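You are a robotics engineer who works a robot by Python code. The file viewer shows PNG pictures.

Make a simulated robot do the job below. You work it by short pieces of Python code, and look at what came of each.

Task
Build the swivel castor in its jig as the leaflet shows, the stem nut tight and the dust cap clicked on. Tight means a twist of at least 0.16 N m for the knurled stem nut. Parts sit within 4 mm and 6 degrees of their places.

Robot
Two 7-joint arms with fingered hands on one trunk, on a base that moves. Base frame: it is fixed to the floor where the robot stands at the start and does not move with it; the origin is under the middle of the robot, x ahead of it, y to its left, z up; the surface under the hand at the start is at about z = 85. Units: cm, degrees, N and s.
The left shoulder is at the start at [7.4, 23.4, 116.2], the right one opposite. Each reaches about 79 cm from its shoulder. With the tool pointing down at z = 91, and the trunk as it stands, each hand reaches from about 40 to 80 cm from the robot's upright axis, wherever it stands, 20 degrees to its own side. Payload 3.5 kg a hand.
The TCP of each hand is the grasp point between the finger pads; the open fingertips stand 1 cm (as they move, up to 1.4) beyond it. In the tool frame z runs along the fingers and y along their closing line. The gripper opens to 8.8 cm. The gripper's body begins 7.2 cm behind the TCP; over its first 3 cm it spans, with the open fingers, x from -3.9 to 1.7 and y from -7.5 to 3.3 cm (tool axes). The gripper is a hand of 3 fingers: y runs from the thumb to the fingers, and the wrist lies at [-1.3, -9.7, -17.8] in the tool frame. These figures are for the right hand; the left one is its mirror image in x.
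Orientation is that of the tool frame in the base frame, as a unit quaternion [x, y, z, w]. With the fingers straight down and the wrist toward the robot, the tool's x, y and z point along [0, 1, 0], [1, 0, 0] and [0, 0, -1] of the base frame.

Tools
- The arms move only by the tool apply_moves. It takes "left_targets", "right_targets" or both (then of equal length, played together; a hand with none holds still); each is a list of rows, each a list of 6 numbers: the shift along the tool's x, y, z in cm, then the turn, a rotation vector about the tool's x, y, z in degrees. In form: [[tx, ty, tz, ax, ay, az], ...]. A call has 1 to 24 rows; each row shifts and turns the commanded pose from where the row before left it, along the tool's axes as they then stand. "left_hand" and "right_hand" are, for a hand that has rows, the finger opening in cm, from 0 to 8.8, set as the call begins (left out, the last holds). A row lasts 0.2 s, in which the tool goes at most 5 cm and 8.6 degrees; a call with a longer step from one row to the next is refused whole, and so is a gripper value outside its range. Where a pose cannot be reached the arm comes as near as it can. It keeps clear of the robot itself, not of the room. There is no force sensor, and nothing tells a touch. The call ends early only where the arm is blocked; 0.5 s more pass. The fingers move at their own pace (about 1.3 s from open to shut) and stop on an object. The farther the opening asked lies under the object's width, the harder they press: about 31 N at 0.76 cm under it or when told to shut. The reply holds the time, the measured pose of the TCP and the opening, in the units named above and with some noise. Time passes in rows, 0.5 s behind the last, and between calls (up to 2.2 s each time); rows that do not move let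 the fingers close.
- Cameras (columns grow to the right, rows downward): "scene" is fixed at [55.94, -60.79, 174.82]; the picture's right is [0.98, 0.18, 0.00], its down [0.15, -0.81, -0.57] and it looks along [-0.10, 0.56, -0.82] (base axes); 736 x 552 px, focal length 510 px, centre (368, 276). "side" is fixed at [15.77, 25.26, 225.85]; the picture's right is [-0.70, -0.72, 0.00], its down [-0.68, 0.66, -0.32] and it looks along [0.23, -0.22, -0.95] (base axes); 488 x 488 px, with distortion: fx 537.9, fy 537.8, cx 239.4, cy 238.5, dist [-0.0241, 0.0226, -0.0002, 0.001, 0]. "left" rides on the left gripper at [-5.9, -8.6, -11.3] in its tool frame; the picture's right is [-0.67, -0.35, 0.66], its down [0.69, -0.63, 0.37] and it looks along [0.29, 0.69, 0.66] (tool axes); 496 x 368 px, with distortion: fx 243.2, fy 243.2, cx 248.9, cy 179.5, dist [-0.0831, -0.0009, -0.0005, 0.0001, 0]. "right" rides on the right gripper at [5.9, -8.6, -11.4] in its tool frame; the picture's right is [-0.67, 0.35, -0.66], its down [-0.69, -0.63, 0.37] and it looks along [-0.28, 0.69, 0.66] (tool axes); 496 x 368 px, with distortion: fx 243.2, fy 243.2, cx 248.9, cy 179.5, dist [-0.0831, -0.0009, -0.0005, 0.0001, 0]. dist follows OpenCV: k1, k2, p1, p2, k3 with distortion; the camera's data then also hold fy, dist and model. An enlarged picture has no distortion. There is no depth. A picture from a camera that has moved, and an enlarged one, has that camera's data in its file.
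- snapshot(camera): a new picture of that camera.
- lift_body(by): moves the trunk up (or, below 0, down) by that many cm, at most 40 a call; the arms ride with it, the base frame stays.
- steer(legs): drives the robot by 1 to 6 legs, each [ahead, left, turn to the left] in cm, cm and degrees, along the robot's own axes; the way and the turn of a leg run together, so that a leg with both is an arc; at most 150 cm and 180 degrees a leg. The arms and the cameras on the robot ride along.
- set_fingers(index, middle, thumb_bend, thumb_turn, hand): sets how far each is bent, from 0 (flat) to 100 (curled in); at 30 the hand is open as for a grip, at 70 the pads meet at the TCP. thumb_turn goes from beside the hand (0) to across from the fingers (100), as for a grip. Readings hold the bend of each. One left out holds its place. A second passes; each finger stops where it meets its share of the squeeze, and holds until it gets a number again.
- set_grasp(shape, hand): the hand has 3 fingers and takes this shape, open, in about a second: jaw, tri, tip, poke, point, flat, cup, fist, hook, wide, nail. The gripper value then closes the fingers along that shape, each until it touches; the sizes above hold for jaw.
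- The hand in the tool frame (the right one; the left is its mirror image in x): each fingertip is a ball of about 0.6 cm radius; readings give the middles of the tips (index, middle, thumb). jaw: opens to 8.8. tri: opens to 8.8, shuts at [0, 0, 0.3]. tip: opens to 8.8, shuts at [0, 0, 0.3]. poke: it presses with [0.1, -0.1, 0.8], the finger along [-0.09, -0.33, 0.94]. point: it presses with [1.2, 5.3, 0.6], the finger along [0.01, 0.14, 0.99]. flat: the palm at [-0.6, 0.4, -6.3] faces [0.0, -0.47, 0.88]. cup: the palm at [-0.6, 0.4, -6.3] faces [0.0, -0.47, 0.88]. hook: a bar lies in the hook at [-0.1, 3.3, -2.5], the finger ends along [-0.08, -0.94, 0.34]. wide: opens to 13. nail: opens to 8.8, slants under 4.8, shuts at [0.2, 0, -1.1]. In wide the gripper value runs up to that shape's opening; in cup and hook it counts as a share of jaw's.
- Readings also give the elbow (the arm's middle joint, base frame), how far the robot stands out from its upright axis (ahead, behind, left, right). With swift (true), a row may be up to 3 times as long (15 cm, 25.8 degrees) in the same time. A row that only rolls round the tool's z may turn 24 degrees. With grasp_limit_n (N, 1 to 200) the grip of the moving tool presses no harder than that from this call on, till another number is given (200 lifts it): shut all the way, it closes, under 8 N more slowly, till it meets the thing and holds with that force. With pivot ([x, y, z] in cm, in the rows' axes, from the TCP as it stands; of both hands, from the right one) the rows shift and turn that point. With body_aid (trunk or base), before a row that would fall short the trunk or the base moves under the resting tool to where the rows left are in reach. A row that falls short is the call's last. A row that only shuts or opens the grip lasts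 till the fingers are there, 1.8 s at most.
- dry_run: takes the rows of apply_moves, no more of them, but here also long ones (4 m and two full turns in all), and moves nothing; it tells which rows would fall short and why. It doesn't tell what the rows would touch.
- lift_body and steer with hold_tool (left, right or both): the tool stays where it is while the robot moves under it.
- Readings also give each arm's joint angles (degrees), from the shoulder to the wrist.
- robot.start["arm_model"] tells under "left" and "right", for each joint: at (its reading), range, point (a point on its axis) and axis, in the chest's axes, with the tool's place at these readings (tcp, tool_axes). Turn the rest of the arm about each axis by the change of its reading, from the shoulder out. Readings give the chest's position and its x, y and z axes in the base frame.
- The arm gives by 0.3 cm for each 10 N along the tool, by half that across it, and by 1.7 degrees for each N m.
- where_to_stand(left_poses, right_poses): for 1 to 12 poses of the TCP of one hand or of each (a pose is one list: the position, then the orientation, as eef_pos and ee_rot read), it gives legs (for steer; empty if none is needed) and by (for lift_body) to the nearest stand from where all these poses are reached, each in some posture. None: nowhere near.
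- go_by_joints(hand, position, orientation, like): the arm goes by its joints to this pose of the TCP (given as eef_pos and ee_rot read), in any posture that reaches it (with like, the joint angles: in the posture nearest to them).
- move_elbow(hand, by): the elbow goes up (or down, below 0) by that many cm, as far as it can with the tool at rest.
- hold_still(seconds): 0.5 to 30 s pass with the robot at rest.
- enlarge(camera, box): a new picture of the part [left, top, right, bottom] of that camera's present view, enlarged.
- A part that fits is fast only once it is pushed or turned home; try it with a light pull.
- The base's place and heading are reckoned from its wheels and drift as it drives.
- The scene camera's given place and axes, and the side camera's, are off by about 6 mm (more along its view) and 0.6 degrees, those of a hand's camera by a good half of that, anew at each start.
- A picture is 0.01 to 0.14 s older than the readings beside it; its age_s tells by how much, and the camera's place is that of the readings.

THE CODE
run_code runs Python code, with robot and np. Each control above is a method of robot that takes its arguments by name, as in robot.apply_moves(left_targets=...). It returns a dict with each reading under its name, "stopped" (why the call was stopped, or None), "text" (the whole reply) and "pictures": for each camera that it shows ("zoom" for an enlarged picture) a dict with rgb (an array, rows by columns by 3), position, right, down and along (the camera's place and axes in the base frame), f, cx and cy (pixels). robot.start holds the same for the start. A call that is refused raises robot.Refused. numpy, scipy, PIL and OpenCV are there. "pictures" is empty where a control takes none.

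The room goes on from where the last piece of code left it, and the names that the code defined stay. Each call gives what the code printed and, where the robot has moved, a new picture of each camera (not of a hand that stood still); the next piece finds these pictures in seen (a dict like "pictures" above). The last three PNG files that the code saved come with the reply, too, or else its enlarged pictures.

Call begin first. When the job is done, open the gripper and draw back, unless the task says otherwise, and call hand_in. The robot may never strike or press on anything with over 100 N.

Request:
begin()

```text
The code runs in /workdir/runs/start0.
time: 0.0
left_eef_pos: [54.13, 11.58, 114.2]
left_ee_rot: [0.707, 0.707, -0.001, 0.0]
left_gripper_width: 8.79
left_shape: jaw
left_bend: [30.0, 30.0, 30.0, 97.0]
left_fingertips: [[-0.47, 4.9, 0.35], [0.99, 4.98, 0.31], [0.02, -5.05, 0.14]]
left_joint angles: [96.5, 54.1, -52.4, 102.3, 108.6, -118.4, 104.7]
left_elbow: [33.69, 37.79, 121.77]
right_eef_pos: [40.4, -27.49, 114.85]
right_ee_rot: [0.708, 0.706, 0.0, 0.0]
right_gripper_width: 8.77
right_shape: jaw
right_bend: [30.0, 30.0, 30.0, 97.0]
right_fingertips: [[0.58, 4.9, 0.18], [-0.88, 5.06, 0.25], [-0.03, -4.94, 0.05]]
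right_joint angles: [74.0, 97.1, -28.5, 131.8, 124.3, -105.1, 91.9]
right_elbow: [15.81, -51.66, 123.61]
trunk travel left (down, up): [-22.5, 23.0]
robot x, y, heading: [0.07, -0.46, 0.1]
stands out: [60.5, 23.0, 44.3, 58.2]
chest position: [1.63, 0.03, 114.85]
chest axes: [[0.9898, 0.0001, -0.1427], [0.0, 1.0, 0.0007], [0.1427, -0.0007, 0.9898]]
at 0 s; pictures: scene, right, left, side
```

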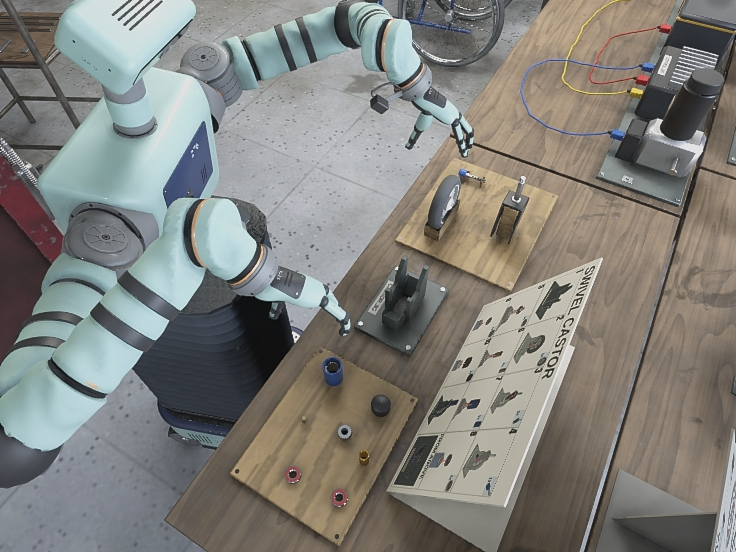

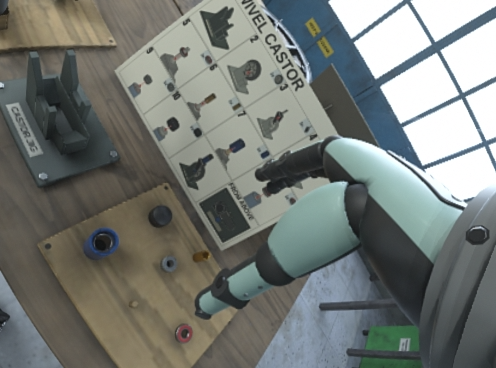

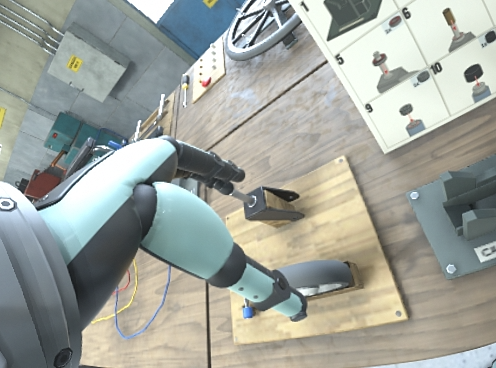

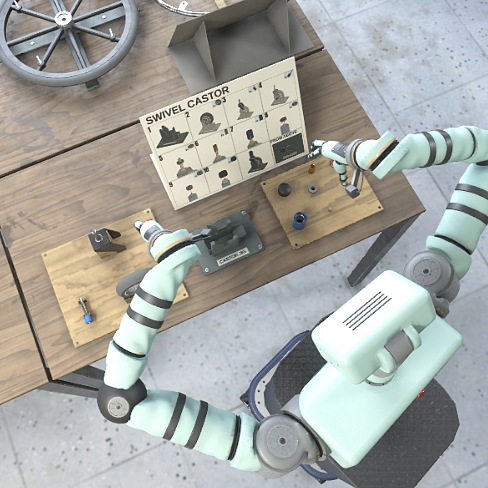

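```python
from PIL import Image
import cv2
def save(p,name):
    Image.fromarray(p['rgb']).save(name)
r=robot.enlarge(camera='side',box=[130,50,320,220]); save(r['pictures']['zoom'],'a.png'); print(r['pictures']['zoom']['rgb'].shape)
r=robot.enlarge(camera='scene',box=[380,250,620,520]); save(r['pictures']['zoom'],'b.png')
print(r['text'])
print(robot.start.keys())
print(robot.start['arm_model'])
```

```text
(488, 488, 3)
2.04 times; it has an f, cx and cy of its own
dict_keys(['stopped', 'text', 'time', 'left_eef_pos', 'left_ee_rot', 'left_gripper_width', 'left_shape', 'left_bend', 'left_fingertips', 'left_joint angles', 'left_elbow', 'right_eef_pos', 'right_ee_rot', 'right_gripper_width', 'right_shape', 'right_bend', 'right_fingertips', 'right_joint angles', 'right_elbow', 'trunk travel left (down, up)', 'robot x, y, heading', 'stands out', 'chest position', 'chest axes', 'pictures', 'arm_model'])
{'left': {'at': [96.49, 54.08, -52.45, 102.32, 108.56, -118.35, 104.67], 'range': [[-66.0, 170.0], [-23.0, 147.0], [-147.0, 147.0], [2.0, 144.0], [-164.0, 164.0], [-164.0, 164.0], [-172.0, 172.0]], 'point': [[3.64, 17.38, 0.07], [5.62, 23.46, 2.19], [12.79, 28.4, 4.59], [30.69, 37.62, 11.48], [35.22, 30.45, 15.96], [39.57, 12.98, 23.29], [43.48, 12.98, 19.42]], 'axis': [[0.0008, -0.9555, -0.2949], [-0.116, -0.293, 0.9491], [-0.7939, -0.5468, -0.2658], [0.4557, -0.2458, -0.8555], [-0.2237, 0.8986, -0.3774], [-0.9447, 0.2189, -0.244], [-0.711, 0.0004, 0.7033]], 'slides': [False, False, False, False, False, False, False], 'tcp': [51.73, 11.7, 7.1], 'tool_axes': [[-0.0002, 1.0, -0.0008], [0.9895, 0.0003, 0.1446], [0.1446, -0.0008, -0.9895]]}, 'right': {'at': [74.0, 97.05, -28.53, 131.75, 124.33, -105.08, 91.9], 'range': [[-66.0, 170.0], [-23.0, 147.0], [-147.0, 147.0], [2.0, 144.0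], [-164.0, 164.0], [-164.0, 164.0], [-172.0, 172.0]], 'point': [[3.64, -17.22, 0.1], [5.55, -23.53, 1.48], [7.07, -32.16, 3.7], [12.62, -51.44, 10.79], [18.01, -45.12, 15.6], [25.87, -28.53, 21.99], [29.78, -28.54, 18.12]], 'axis': [[-0.001, -0.9551, 0.2962], [-0.2729, -0.2847, -0.919], [0.1683, -0.9546, 0.2457], [-0.7018, 0.059, 0.7099], [0.4043, 0.8535, 0.3287], [0.9643, 0.0279, 0.2632], [0.7107, -0.0011, -0.7035]], 'slides': [False, False, False, False, False, False, False], 'tcp': [38.02, -27.29, 5.79], 'tool_axes': [[0.0011, 1.0, -0.0005], [0.9896, -0.001, 0.1442], [0.1442, -0.0006, -0.9896]]}}
at 0 s; pictures: a.png, b.png
```

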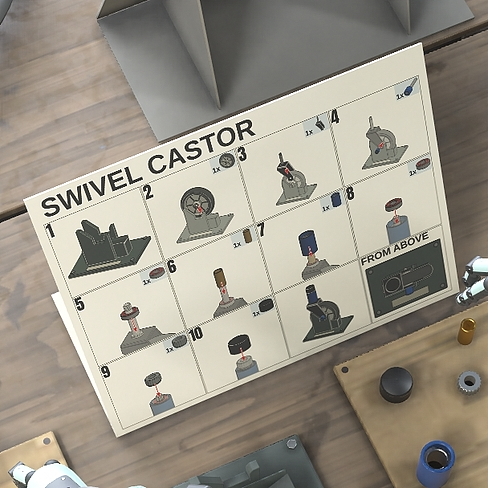

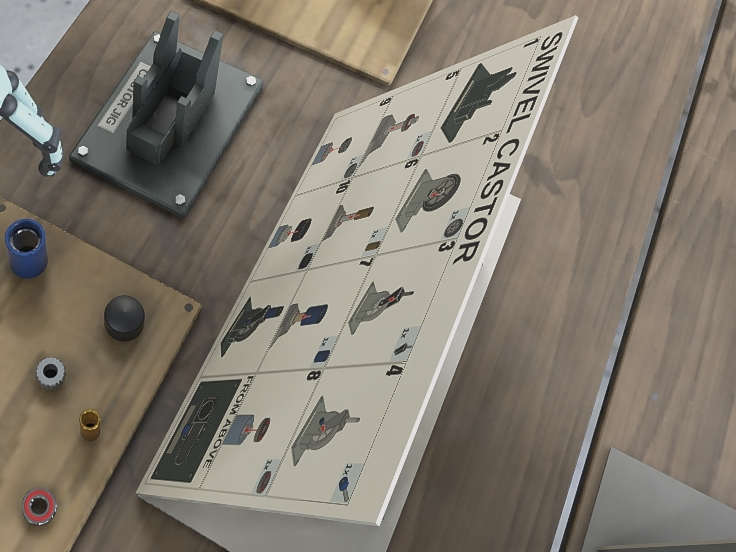

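```python
def zoom(cam,box,name=None):
    r=robot.enlarge(camera=cam,box=[int(b) for b in box]); p=r['pictures']['zoom']
    if name: save(p,name)
    return p
def tile(ims,cols,name):
    h=max(i.shape[0] for i in ims); w=max(i.shape[1] for i in ims)
    rows=(len(ims)+cols-1)//cols
    o=np.zeros((rows*h,cols*w,3),np.uint8)
    for k,i in enumerate(ims):
        o[(k//cols)*h:(k//cols)*h+i.shape[0],(k%cols)*w:(k%cols)*w+i.shape[1]]=i
    Image.fromarray(o).save(name)
ims=[zoom('side',b)['rgb'] for b in ([145,95,226,176],[218,70,299,151],[155,135,236,216],[228,110,309,191])]
tile([cv2.resize(i,None,fx=1.5,fy=1.5,interpolation=cv2.INTER_CUBIC) for i in ims],2,'a.png')
```

```text
at 0 s; pictures: a.png
```

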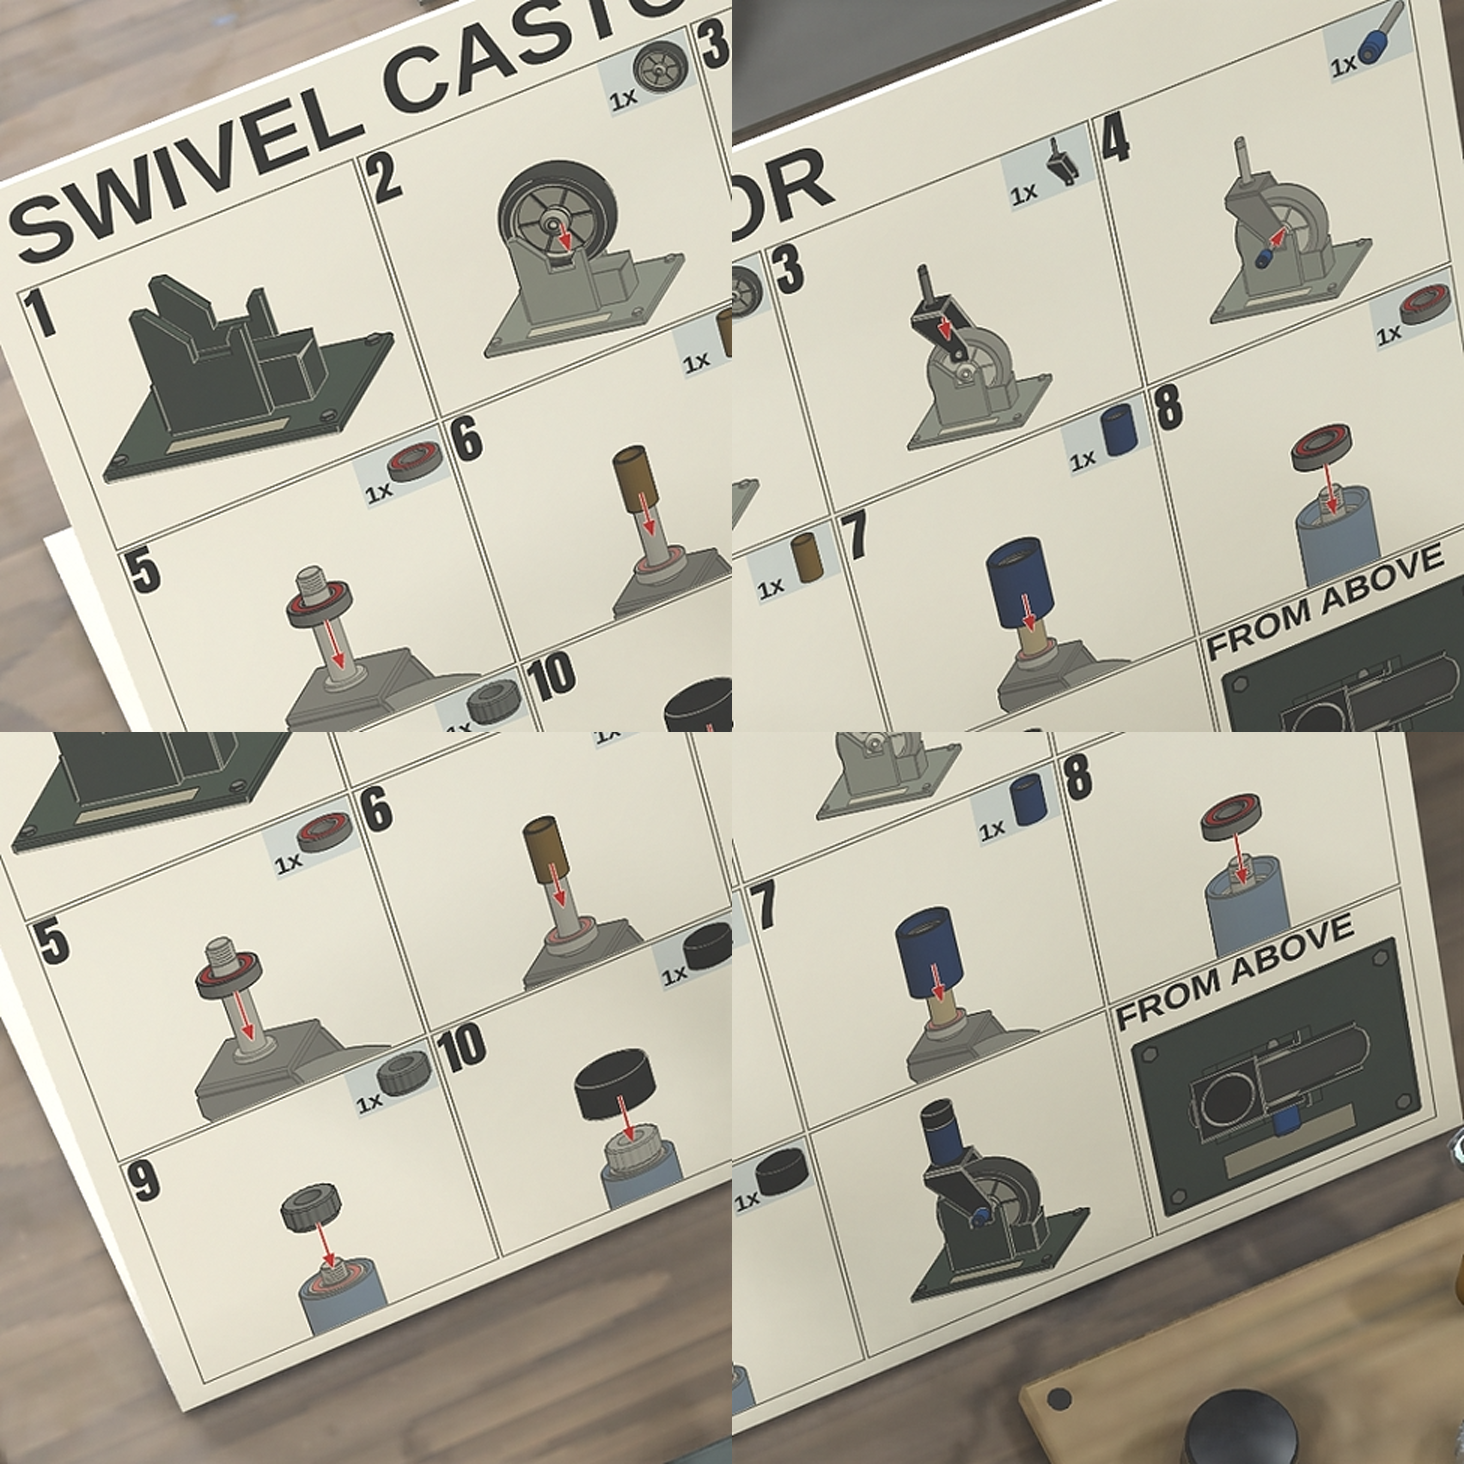

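```python
zoom('scene',[340,245,470,365],'a.png');zoom('scene',[405,150,555,262],'b.png');zoom('scene',[255,345,420,520],'c.png')
```

```text
at 0 s; pictures: a.png, b.png, c.png
```

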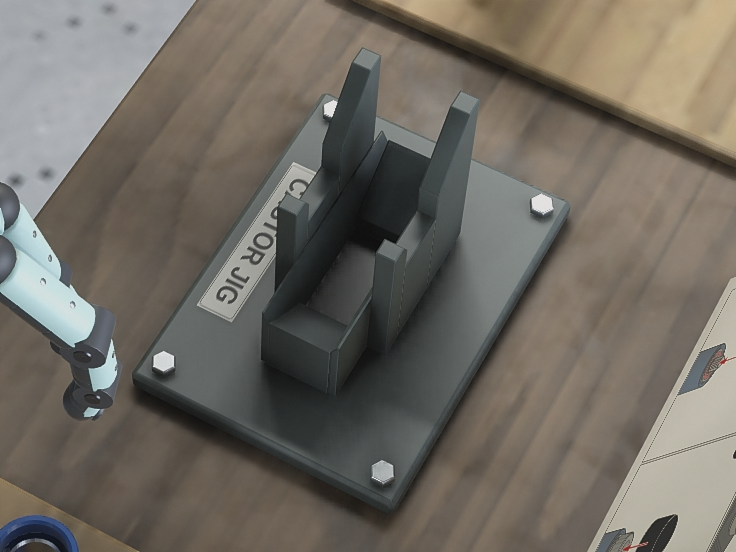

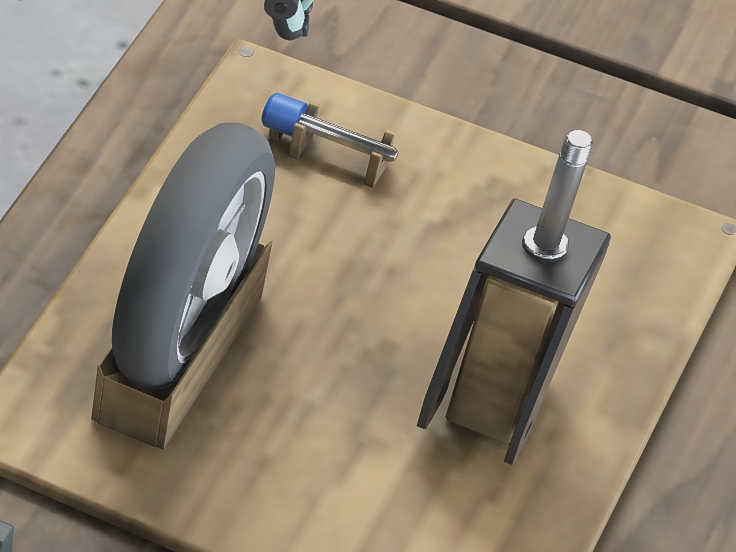

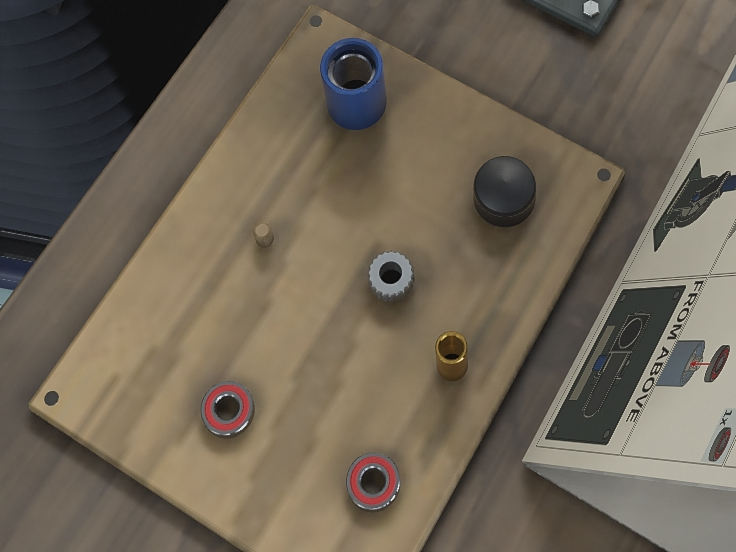

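```python
from scipy.spatial.transform import Rotation as Rot
from scipy.optimize import least_squares
np.set_printoptions(precision=2,suppress=True,linewidth=150)
for k,p in robot.start['pictures'].items(): print(k,{a:b for a,b in p.items() if a!='rgb'})
p=zoom('side',[190,195,280,285],'a.png'); print({a:b for a,b in p.items() if a!='rgb'})
zoom('right',[0,40,140,190],'b.png'); zoom('left',[210,150,420,350],'c.png')
```

```text
scene {'position': array([ 55.94, -60.79, 174.82]), 'right': array([0.98, 0.18, 0.  ]), 'down': array([ 0.15, -0.81, -0.57]), 'along': array([-0.1 ,  0.56, -0.82]), 'f': 510.4, 'cx': 368.0, 'cy': 276.0, 'age_s': 0.062}
right {'position': array([ 31.8 , -21.68, 126.08]), 'right': array([ 0.35, -0.67,  0.65]), 'down': array([-0.63, -0.68, -0.37]), 'along': array([ 0.69, -0.28, -0.66]), 'f': 243.2, 'cx': 248.9, 'cy': 179.5, 'fy': 243.2, 'dist': array([-0.08, -0.  , -0.  ,  0.  ,  0.  ]), 'model': 'radial', 'age_s': 0.036}
left {'position': array([ 45.46,   5.64, 125.65]), 'right': array([-0.35, -0.67, -0.65]), 'down': array([-0.63,  0.68, -0.37]), 'along': array([ 0.69,  0.28, -0.66]), 'f': 243.2, 'cx': 248.9, 'cy': 179.5, 'fy': 243.2, 'dist': array([-0.08, -0.  , -0.  ,  0.  ,  0.  ]), 'model': 'radial', 'age_s': 0.049}
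side {'position': array([ 15.77,  25.26, 225.85]), 'right': array([-0.7 , -0.72,  0.  ]), 'down': array([-0.68,  0.66, -0.32]), 'along': array([ 0.23, -0.22, -0.95]), 'f': 537.9, 'cx': 239.4, 'cy': 238.5, 'fy': 537.8, 'dist': array([-0.02,  0.02, -0.  ,  0.  ,  0.  ]), 'model': 'radial', 'age_s': 0.09}
{'position': array([ 15.77,  25.26, 225.85]), 'right': array([-0.7 , -0.72,  0.  ]), 'down': array([-0.68,  0.66, -0.32]), 'along': array([ 0.23, -0.22, -0.95]), 'f': 2916.3, 'cx': 267.9, 'cy': 235.7, 'age_s': 0.09}
at 0 s; pictures: a.png, b.png, c.png
```

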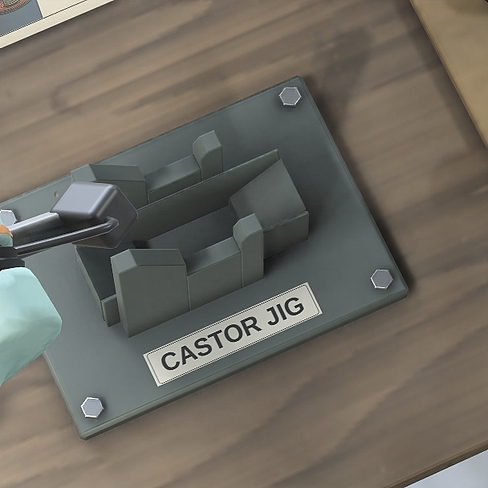

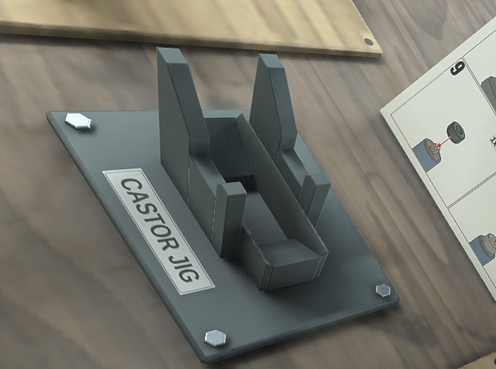

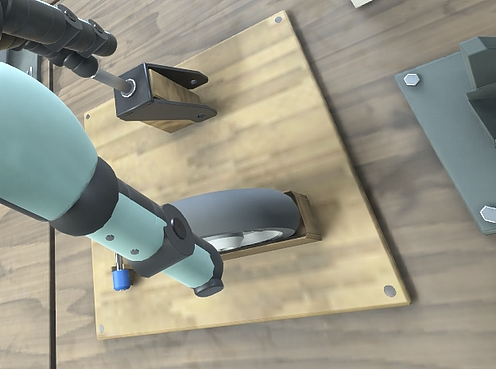

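```python
np.set_printoptions(precision=3,suppress=True,linewidth=170)
def camR(p): return np.array([p['right'],p['down'],p['along']],float)  # base->cam
def Kmat(p): return np.array([[p['f'],0,p['cx']],[0,p.get('fy',p['f']),p['cy']],[0,0,1.]])
def ray(p,uv):
    uv=np.array(uv,float)
    if 'dist' in p:
        n=cv2.undistortPoints(uv.reshape(1,1,2),Kmat(p),np.array(p['dist'],float)).ravel()
    else: n=(uv-[p['cx'],p['cy']])/p['f']
    d=camR(p).T@np.array([n[0],n[1],1.]); return np.array(p['position'],float),d/np.linalg.norm(d)
def proj(p,X):
    X=np.atleast_2d(np.array(X,float)); c=(X-p['position'])@camR(p).T
    n=c[:,:2]/c[:,2:]
    if 'dist' in p:
        k1,k2,p1,p2,k3=p['dist']; r2=(n**2).sum(1); x,y=n.T
        s=1+k1*r2+k2*r2**2+k3*r2**3
        n=np.c_[x*s+2*p1*x*y+p2*(r2+2*x*x),y*s+p1*(r2+2*y*y)+2*p2*x*y]
    return n*[p['f'],p.get('fy',p['f'])]+[p['cx'],p['cy']]
def onz(p,uv,z):
    o,d=ray(p,uv); return o+d*(z-o[2])/d[2]
def tri(obs):
    A=np.zeros((3,3));b=np.zeros(3);rs=[ray(p,uv) for p,uv in obs]
    for o,d in rs:
        M=np.eye(3)-np.outer(d,d);A+=M;b+=M@o
    X=np.linalg.solve(A,b)
    return X,np.array([np.linalg.norm(np.cross(X-o,d)) for o,d in rs])
S=robot.start['pictures']
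print(S['right']['right'],S['right']['position'],S['scene']['right'])
zj_sc=zoom('scene',[340,245,470,365]); zj_si=zoom('side',[190,195,280,285]); zj_r=zoom('right',[0,40,140,190]); zl=zoom('left',[210,150,420,350])
zb_sc=zoom('scene',[405,150,555,262]); zc_sc=zoom('scene',[255,345,420,520])
print('near-left',tri([(zj_sc,(331,110)),(zj_si,(92,407)),(zj_r,(79,121)),(zl,(489,213))]))
print('near-right',tri([(zj_sc,(163,362)),(zj_si,(381,279)),(zj_r,(215,338))]))
print('far-right',tri([(zj_sc,(382,471)),(zj_si,(290,96)),(zj_r,(383,291))]))
print('far-left',tri([(zj_sc,(541,204)),(zj_si,(7,217)),(zl,(411,79))]))
print('stem top',onz(zb_sc,(578,139),100))
for n,uv,z in [('housing',(352,60),90),('cap',(505,185),88),('nut',(391,273),87),('spacer',(451,344),89),('b1',(227,405),87),('b2',(373,480),87)]:
    print(n,onz(zc_sc,uv,z))
print('pin',onz(zb_sc,(285,113),88),onz(zb_sc,(395,155),88))
print('wheel',onz(zb_sc,(190,220),95))
zoom('side',[30,200,200,360],'a.png');zoom('side',[255,150,390,260],'b.png')
```

```text
[ 0.348 -0.671  0.654] [ 31.8  -21.68 126.08] [0.984 0.18  0.   ]
near-left (array([49.815,  4.528, 84.661]), array([0.623, 0.312, 0.382, 0.707]))
near-right (array([ 44.737, -10.413,  84.113]), array([0.438, 0.381, 0.073]))
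far-right (array([ 55.109, -14.199,  84.441]), array([0.366, 0.407, 0.289]))
far-left (array([60.246,  0.765, 84.347]), array([0.552, 0.24 , 0.487]))
stem top [ 73.544  20.91  100.   ]
housing [ 42.406 -22.596  90.   ]
cap [ 52.195 -27.605  88.   ]
nut [ 46.828 -33.299  87.   ]
spacer [ 50.891 -37.019  89.   ]
b1 [ 39.804 -41.662  87.   ]
b2 [ 48.112 -43.885  87.   ]
pin [62.133 33.248 88.   ] [67.617 31.295 88.   ]
wheel [58.037 18.224 95.   ]
at 0 s; pictures: a.png, b.png
```

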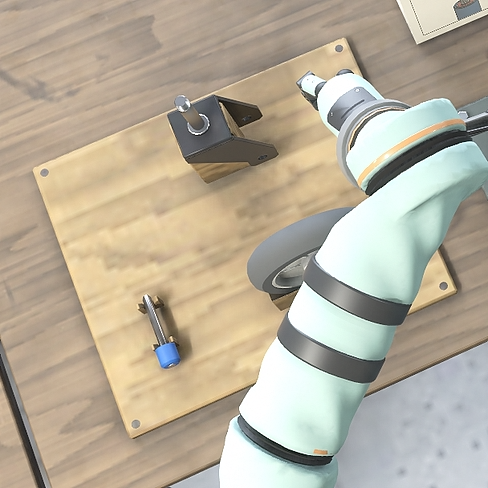

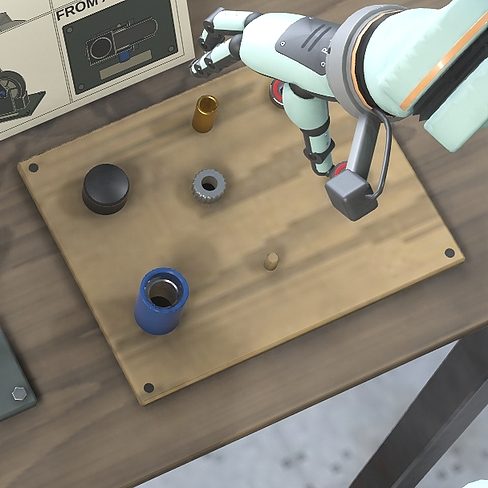

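```python
for n,a,b in [('leaf TL',(601,258),(139,119)),('leaf TR',(509,507),(294,57)),('leaf BL',(484,305),(177,210)),('leaf BR',(387,491),(309,159))]:
    print(n,tri([(S['scene'],a),(S['side'],b)]))
zb_si=zoom('side',[30,200,200,360]); zc_si=zoom('side',[255,150,390,260])
print('stem',tri([(zb_sc,(578,139)),(zb_si,(182,102))]))
print('stembase',tri([(zb_sc,(546,243)),(zb_si,(198,124)),(zl,(128,87))]))
print('pin knob',tri([(zb_sc,(285,113)),(zb_si,(168,355))]),tri([(zb_sc,(395,155)),(zb_si,(147,297))]))
print('housing',tri([(zc_sc,(352,64)),(zc_si,(164,291))]))
print('cap',tri([(zc_sc,(505,184)),(zc_si,(106,184))]))
print('nut',tri([(zc_sc,(391,273)),(zc_si,(209,184))]))
print('spacer',tri([(zc_sc,(451,346)),(zc_si,(207,104))]))
print('peg',tri([(zc_sc,(262,230)),(zc_si,(272,258))]))
print('screw',tri([(zc_sc,(603,175)),(zc_si,(33,167))]),tri([(zc_sc,(316,20)),(zc_si,(149,387))]),tri([(zc_sc,(51,398)),(zc_si,(449,253))]))
r=robot.hold_still(seconds=0.5); print(r['text']); print(r['right_eef_pos'],r['right_ee_rot'])
```

```text
leaf TL (array([ 83.552,  -5.871, 109.809]), array([0.106, 0.106]))
leaf TR (array([ 69.597, -46.001, 110.433]), array([0.387, 0.387]))
leaf BL (array([69.156, -1.213, 83.852]), array([0.546, 0.546]))
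leaf BR (array([ 54.869, -40.668,  81.596]), array([0.722, 0.722]))
stem (array([ 73.221,  20.426, 100.3  ]), array([0.255, 0.255]))
stembase (array([73.401, 20.468, 94.316]), array([0.196, 0.352, 0.269]))
pin knob (array([62.005, 36.525, 84.773]), array([0.38, 0.38])) (array([67.662, 34.489, 84.767]), array([0.406, 0.406]))
housing (array([ 41.929, -22.657,  89.185]), array([0.441, 0.441]))
cap (array([ 51.792, -26.989,  86.182]), array([0.342, 0.342]))
nut (array([ 46.329, -33.007,  85.563]), array([0.383, 0.383]))
spacer (array([ 50.57 , -36.941,  87.906]), array([0.302, 0.302]))
peg (array([ 38.619, -31.932,  85.559]), array([0.401, 0.401]))
screw (array([ 57.328, -24.635,  84.221]), array([0.28, 0.28])) (array([ 38.245, -17.899,  84.139]), array([0.464, 0.464])) (array([ 29.445, -42.644,  84.336]), array([0.444, 0.444]))
time: 0.5
left_eef_pos: [54.2, 11.6, 114.17]
left_ee_rot: [0.707, 0.707, 0.0, -0.001]
left_gripper_width: 8.79
left_shape: jaw
left_bend: [30.0, 30.0, 30.0, 97.0]
left_fingertips: [[-0.47, 4.9, 0.35], [0.99, 4.98, 0.31], [0.02, -5.05, 0.14]]
left_joint angles: [96.5, 54.0, -52.5, 102.3, 108.5, -118.4, 104.6]
left_elbow: [33.69, 37.79, 121.77]
right_eef_pos: [40.43, -27.49, 114.84]
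right_ee_rot: [0.708, 0.706, 0.0, -0.001]
right_gripper_width: 8.77
right_shape: jaw
right_bend: [30.0, 30.0, 30.0, 97.0]
right_fingertips: [[0.58, 4.9, 0.18], [-0.88, 5.06, 0.25], [-0.03, -4.94, 0.05]]
right_joint angles: [74.0, 97.0, -28.6, 131.7, 124.3, -105.1, 91.9]
right_elbow: [15.81, -51.66, 123.61]
trunk travel left (down, up): [-22.5, 23.0]
robot x, y, heading: [0.07, -0.46, 0.1]
stands out: [60.5, 23.0, 44.3, 58.2]
chest position: [1.64, 0.03, 114.85]
chest axes: [[0.9898, 0.0001, -0.1427], [0.0, 1.0, 0.0007], [0.1427, -0.0007, 0.9898]]
[40.43, -27.49, 114.84] [0.708, 0.706, 0.0, -0.001]
at 1 s; pictures: scene, side, 022_zoom.png, 023_zoom.png
```

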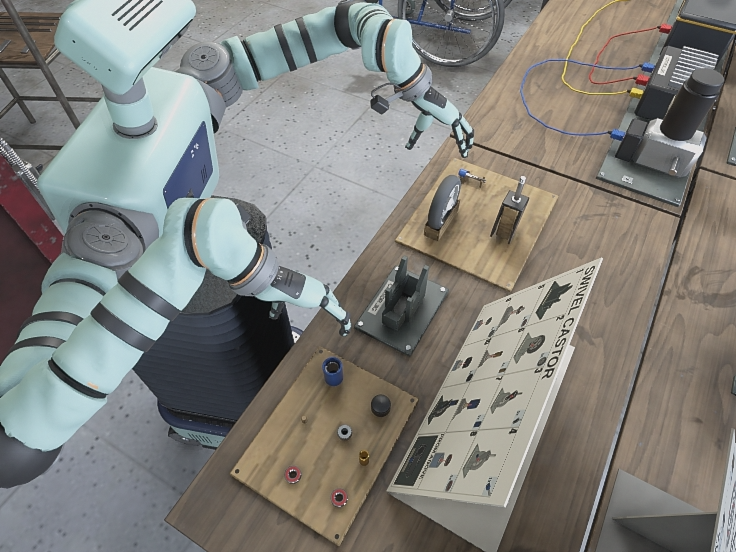

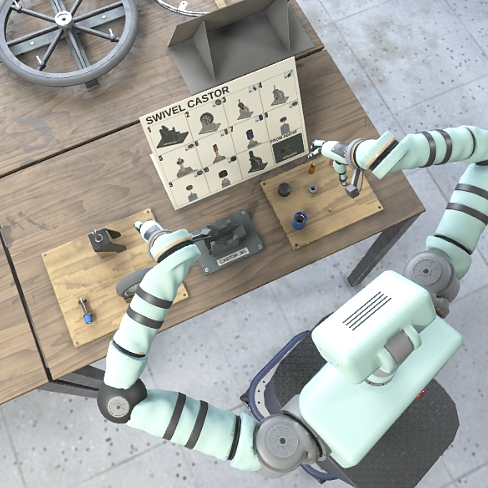

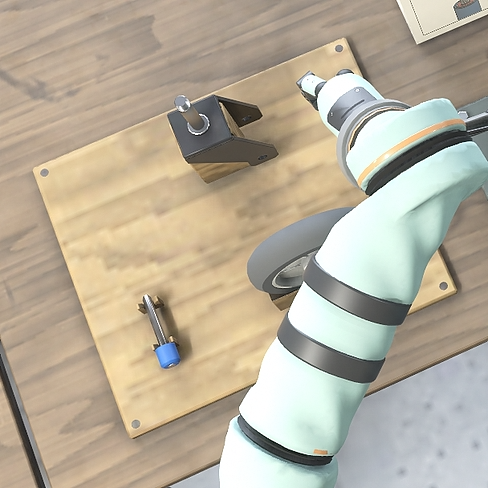

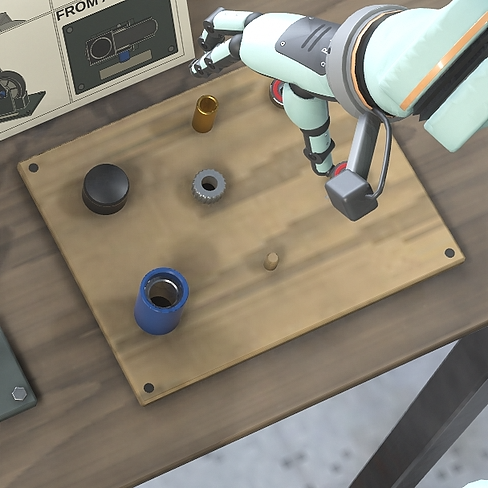

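```python
def Rdown(psi):
    a=np.radians(psi); y=np.array([np.cos(a),np.sin(a),0]); z=np.array([0,0,-1.]); return np.c_[np.cross(y,z),y,z]
def rv(v): return Rot.from_rotvec(np.radians(np.array(v,float))).as_matrix()
def torv(R): return np.degrees(Rot.from_matrix(R).as_rotvec())
def meas(r,h): return np.array(r[h+'_eef_pos'],float),Rot.from_quat(r[h+'_ee_rot']).as_matrix()
def avgpose(n=6):
    rs=[robot.hold_still(seconds=0.5) for _ in range(n)]; out={}
    for h in('left','right'):
        out[h]=(np.mean([q[h+'_eef_pos'] for q in rs],0),Rot.from_quat([q[h+'_ee_rot'] for q in rs]).mean().as_matrix())
    G['last']=rs[-1]
    return out
G={}
CMD=avgpose(8); print(CMD)
def rows_to(p0,R0,p1,R1,vs=3.0,va=7.0,n=None):
    w=torv(R0.T@R1)
    if n is None: n=max(1,int(np.ceil(max(np.linalg.norm(p1-p0)/vs,np.linalg.norm(w)/va)-1e-9)))
    rows=[];R=R0.copy()
    for i in range(n):
        rows.append(list(R.T@(p1-p0)/n)+list(w/n)); R=R@rv(w/n)
    return [[float(x) for x in q] for q in rows]
def integ(p,R,rows):
    p=p.copy();R=R.copy()
    for q in rows: p=p+R@np.array(q[:3]);R=R@rv(q[3:])
    return p,R
def rep(r,h):
    p,R=meas(r,h); pc,Rc=CMD[h]
    print(h,'pos',p,'err',p-pc,'rot err',torv(R@Rc.T).round(2),'w',r[h+'_gripper_width'],'J',r[h+'_joint angles'],'stop',r['stopped'])
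def play(h,rows,grip=None,quiet=False,**kw):
    r=None
    for i in range(0,len(rows),24):
        ch=rows[i:i+24]; a={h+'_targets':ch}; 
        if grip is not None: a[h+'_hand']=float(grip)
        r=robot.apply_moves(**a,**kw); G['last']=r
        CMD[h]=integ(*CMD[h],ch)
        if r['stopped']:
            print('STOPPED',r['stopped']); rep(r,h); CMD[h]=meas(r,h); return r
    if not quiet: rep(r,h)
    return r
def go(h,p=None,R=None,d=None,vs=3.0,va=7.0,grip=None,quiet=False,**kw):
    p0,R0=CMD[h]
    p=p0.copy() if p is None else np.array(p,float)
    if d is not None: p=p+np.array(d,float)
    R=R0 if R is None else R
    return play(h,rows_to(p0,R0,p,R,vs,va),grip,quiet,**kw)
def dry(h,p,R):
    r=robot.dry_run(**{h+'_targets':rows_to(*CMD[h],np.array(p,float),R,n=8)}); print(r['text'])
dry('left',[58,22,112],Rdown(-20))
r=go('left',[58,22,114],Rdown(-20)); print(r['text'])
print(robot.snapshot(camera='left')['text'])
```

```text
{'left': (array([ 54.19,  11.6 , 114.18]), array([[ 0.   ,  1.   , -0.001],
       [ 1.   ,  0.   ,  0.001],
       [ 0.001, -0.001, -1.   ]])), 'right': (array([ 40.42, -27.49, 114.84]), array([[ 0.003,  1.   , -0.001],
       [ 1.   , -0.003,  0.001],
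       [ 0.001, -0.001, -1.   ]]))}
every row is in reach
left fingertips at the last pose, as now bent (base frame): [[62.2, 19.9, 112.0], [62.8, 21.2, 111.9], [53.1, 23.7, 112.1]]
left pos [ 57.86  22.   114.22] err [-0.14  0.    0.22] rot err [-0.32  0.06  0.3 ] w 8.79 J [81.4, 62.4, -35.4, 93.0, 108.8, -105.3, 58.0] stop None
time: 6.5
left_eef_pos: [57.86, 22.0, 114.22]
left_ee_rot: [0.818, 0.576, -0.002, 0.002]
left_gripper_width: 8.79
left_shape: jaw
left_bend: [30.0, 30.0, 30.0, 97.0]
left_fingertips: [[-0.47, 4.9, 0.35], [0.99, 4.98, 0.31], [0.02, -5.05, 0.14]]
left_joint angles: [81.4, 62.4, -35.4, 93.0, 108.8, -105.3, 58.0]
left_elbow: [30.4, 43.37, 117.35]
right_eef_pos: [40.41, -27.4, 114.81]
right_ee_rot: [0.708, 0.706, 0.0, -0.001]
right_gripper_width: 8.77
right_shape: jaw
right_bend: [30.0, 30.0, 30.0, 97.0]
right_fingertips: [[0.58, 4.9, 0.18], [-0.88, 5.06, 0.25], [-0.03, -4.94, 0.05]]
right_joint angles: [74.0, 97.0, -28.6, 131.7, 124.3, -105.1, 91.9]
right_elbow: [15.81, -51.66, 123.61]
left joints allow a turn about the tool's z of: [80.0, -110.0]
trunk travel left (down, up): [-22.5, 23.0]
robot x, y, heading: [0.07, -0.46, 0.1]
stands out: [64.4, 23.0, 50.7, 58.1]
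chest position: [1.63, 0.08, 114.85]
chest axes: [[0.9898, 0.0001, -0.1427], [0.0, 1.0, 0.0003], [0.1427, -0.0003, 0.9898]]
taken
at 6 s; pictures: scene, left, side
```

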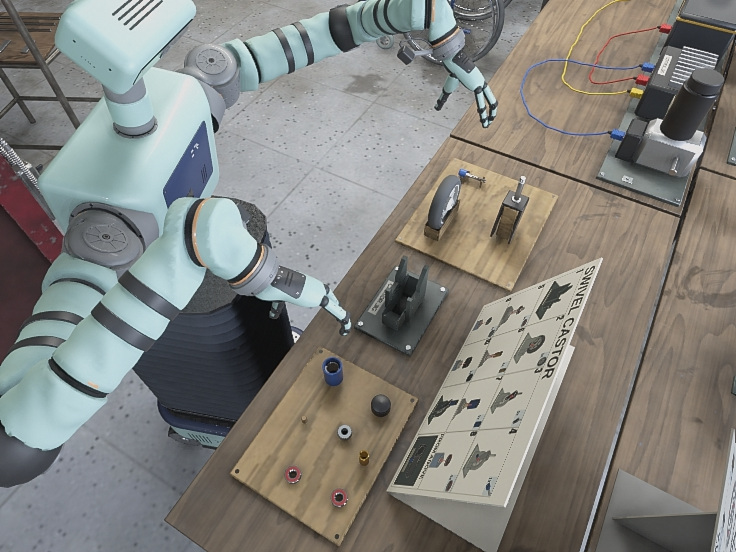

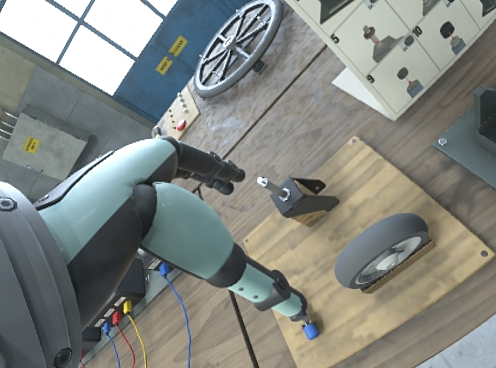

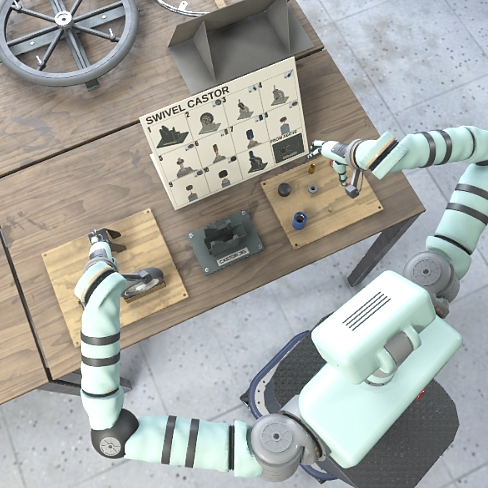

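```python
a=avgpose(4); print(a['left'][0]-CMD['left'][0],torv(a['left'][1]@CMD['left'][1].T))
SZ={'scene':(736,552),'side':(488,488),'left':(496,368),'right':(496,368)}
def snap(cam): return robot.snapshot(camera=cam)['pictures'][cam]
def zoomat(cam,X,k=6,p=None):
    p=p or snap(cam); uv=proj(p,X)[0]; W,H=SZ[cam]; w,h=W/k,H/k
    l=int(round(np.clip(uv[0]-w/2,0,W-w-1)));t=int(round(np.clip(uv[1]-h/2,0,H-h-1)))
    return zoom(cam,[l,t,l+int(np.ceil(w)),t+int(np.ceil(h))])
LM={'jNL':[49.8,4.5,84.6],'jNR':[44.7,-10.4,84.4],'jFR':[55.1,-14.2,84.4],'jFL':[60.2,.8,84.4],
'rFL':[57.3,-24.6,84.2],'rNL':[38.2,-17.9,84.2],'rNR':[29.4,-42.6,84.2],'rFR':[48.5,-49.3,84.2]}
sc=snap('scene');si=snap('side')
for n,a_,b_ in [('lNR',(400,240),(185,294)),('lFR',(511,286),(148,212)),('lFL',(554,197),(45,256)),('lNL',(455,161),(77,343))]:
    LM[n]=tri([(sc,a_),(si,b_)])[0]; print(n,LM[n])
LM={k:np.array(v,float) for k,v in LM.items()}
def rect(p,X,half=1.6,N=128):
    g=(np.arange(N)+.5)/N*2*half-half
    gx,gy=np.meshgrid(g,g)
    P=np.c_[X[0]+gx.ravel(),X[1]-gy.ravel(),np.full(N*N,X[2])]
    uv=proj(p,P).astype(np.float32)
    return cv2.remap(p['rgb'],uv[:,0].reshape(N,N),uv[:,1].reshape(N,N),cv2.INTER_LINEAR)
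VIEWS=[]
def collect(cam,n=4):
    pose=avgpose(n)[cam] if cam in('left','right') else None
    p=snap(cam); W,H=SZ[cam]; v={'cam':cam,'pose':pose,'full':p,'z':{}}
    for k,X in LM.items():
        if (X-p['position'])@p['along']<5: continue
        c=(X-p['position'])@camR(p).T
        if np.linalg.norm(c[:2])/c[2]>1.4: continue
        uv=proj(p,X)[0]
        if 8<uv[0]<W-8 and 8<uv[1]<H-8: v['z'][k]=zoomat(cam,X,6,p)
    VIEWS.append(v); return v
for c in['scene','side','left','right']: collect(c)
def showviews(idx,name='a.png'):
    ims=[]
    for i in idx:
        v=VIEWS[i]
        for k,X in LM.items():
            im=rect(v['z'][k],X).copy() if k in v['z'] else np.zeros((128,128,3),np.uint8)
            cv2.putText(im,f'{i} {k}',(2,12),0,.4,(255,0,0),1); ims.append(im)
    tile(ims,len(LM),name)
showviews(range(4))
z=VIEWS[2]['z']['lNR']; print({a:b for a,b in z.items() if a!='rgb'}); print({a:b for a,b in VIEWS[2]['full'].items() if a!='rgb'})
```

```text
[-0.192 -0.022  0.108] [-0.279  0.049 -0.363]
lNR [49.495 13.486 83.26 ]
lFR [74.691  5.017 83.323]
lFL [84.856 34.209 82.747]
lNL [59.776 42.905 82.607]
{'position': array([ 47.6 ,  19.55, 125.66]), 'right': array([-0.558, -0.512, -0.653]), 'down': array([-0.355,  0.859, -0.369]), 'along': array([ 0.75 ,  0.026, -0.661]), 'f': 1050.9, 'cx': -737.6, 'cy': -174.3, 'age_s': 0.049}
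{'position': array([ 47.6 ,  19.55, 125.66]), 'right': array([-0.558, -0.512, -0.653]), 'down': array([-0.355,  0.859, -0.369]), 'along': array([ 0.75 ,  0.026, -0.661]), 'f': 243.2, 'cx': 248.9, 'cy': 179.5, 'fy': 243.2, 'dist': array([-0.083, -0.001, -0.001,  0.   ,  0.   ]), 'model': 'radial', 'age_s': 0.049}
at 13 s; pictures: scene, side, a.png
```

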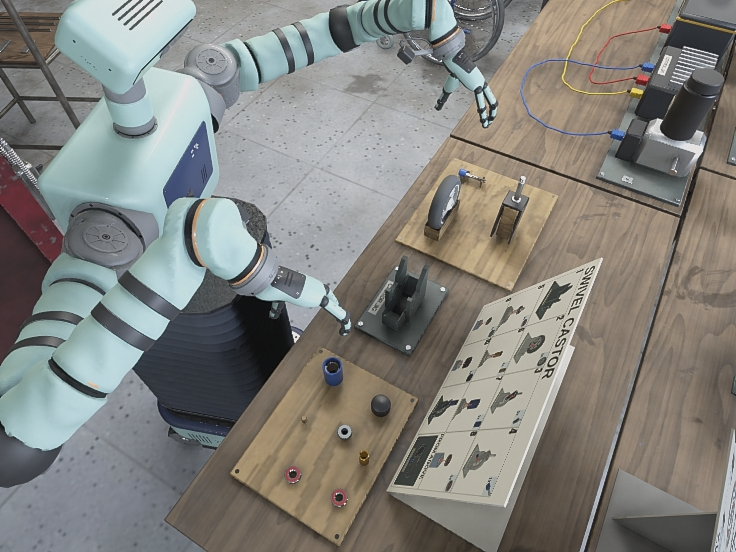

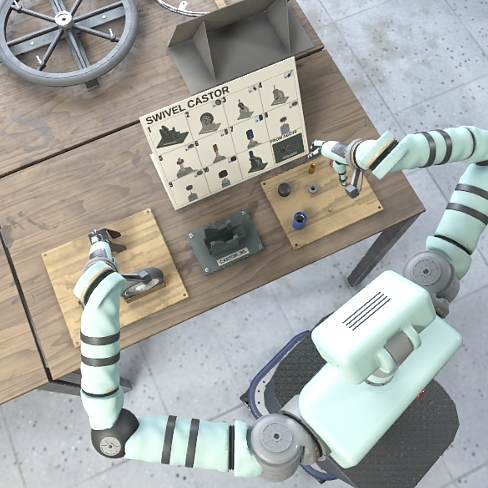

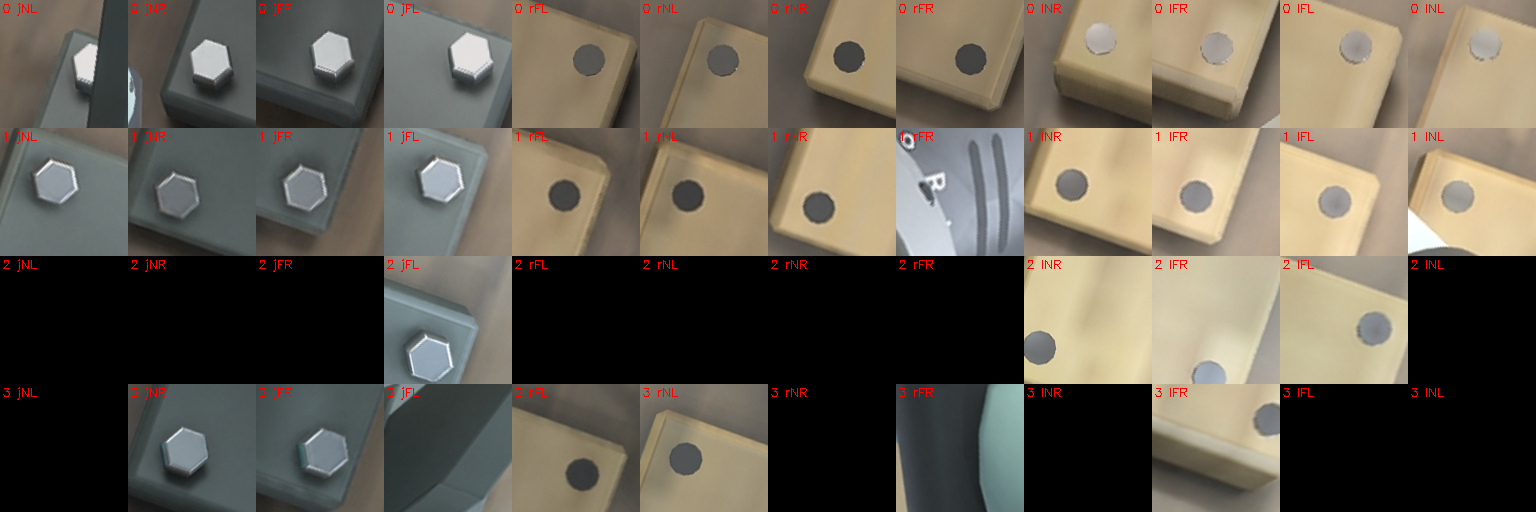

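```python
def tilt(psi,ax=0,ay=0): return Rdown(psi)@rv([ax,0,0])@rv([0,ay,0])
for pos,R in [([55,28,111],tilt(-65)),([52,20,110],tilt(-20,25)),([48,8,109],tilt(-20)),([50,10,111],tilt(-60,20,-15)),([50,12,110],tilt(10,10,15)),([52,3,109],tilt(-30,30,0))]:
    r=go('left',pos,R)
    if r['stopped']: break
    collect('left')
showviews(range(4,len(VIEWS)))
```

```text
left pos [ 54.8   28.07 111.05] err [-0.2   0.07  0.05] rot err [-0.15 -0.39 -0.29] w 8.79 J [69.3, 63.0, -21.2, 81.4, 136.5, -114.3, 5.3] stop None
left pos [ 51.79  19.99 110.2 ] err [-0.21 -0.01  0.2 ] rot err [-0.12  0.14  0.18] w 8.79 J [91.3, 60.5, -53.6, 89.8, 133.1, -122.4, 72.1] stop None
left pos [ 47.97   7.88 109.02] err [-0.03 -0.12  0.02] rot err [0.03 0.16 0.05] w 8.79 J [88.1, 55.4, -50.4, 118.0, 103.4, -106.5, 93.1] stop None
left pos [ 49.82   9.9  111.13] err [-0.18 -0.1   0.13] rot err [-0.18 -0.14  0.08] w 8.79 J [91.6, 47.3, -47.5, 81.9, 144.1, -120.4, 46.4] stop None
left pos [ 49.9   12.01 110.21] err [-0.1   0.01  0.21] rot err [-0.04  0.    0.11] w 8.79 J [111.8, 52.0, -77.7, 102.1, 125.3, -124.0, 118.5] stop None
left pos [ 51.69   2.94 109.1 ] err [-0.31 -0.06  0.1 ] rot err [-0.29 -0.06 -0.13] w 8.79 J [104.4, 34.6, -62.4, 72.9, 134.9, -122.6, 73.8] stop None
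at 37 s; pictures: scene, left, side, a.png
```

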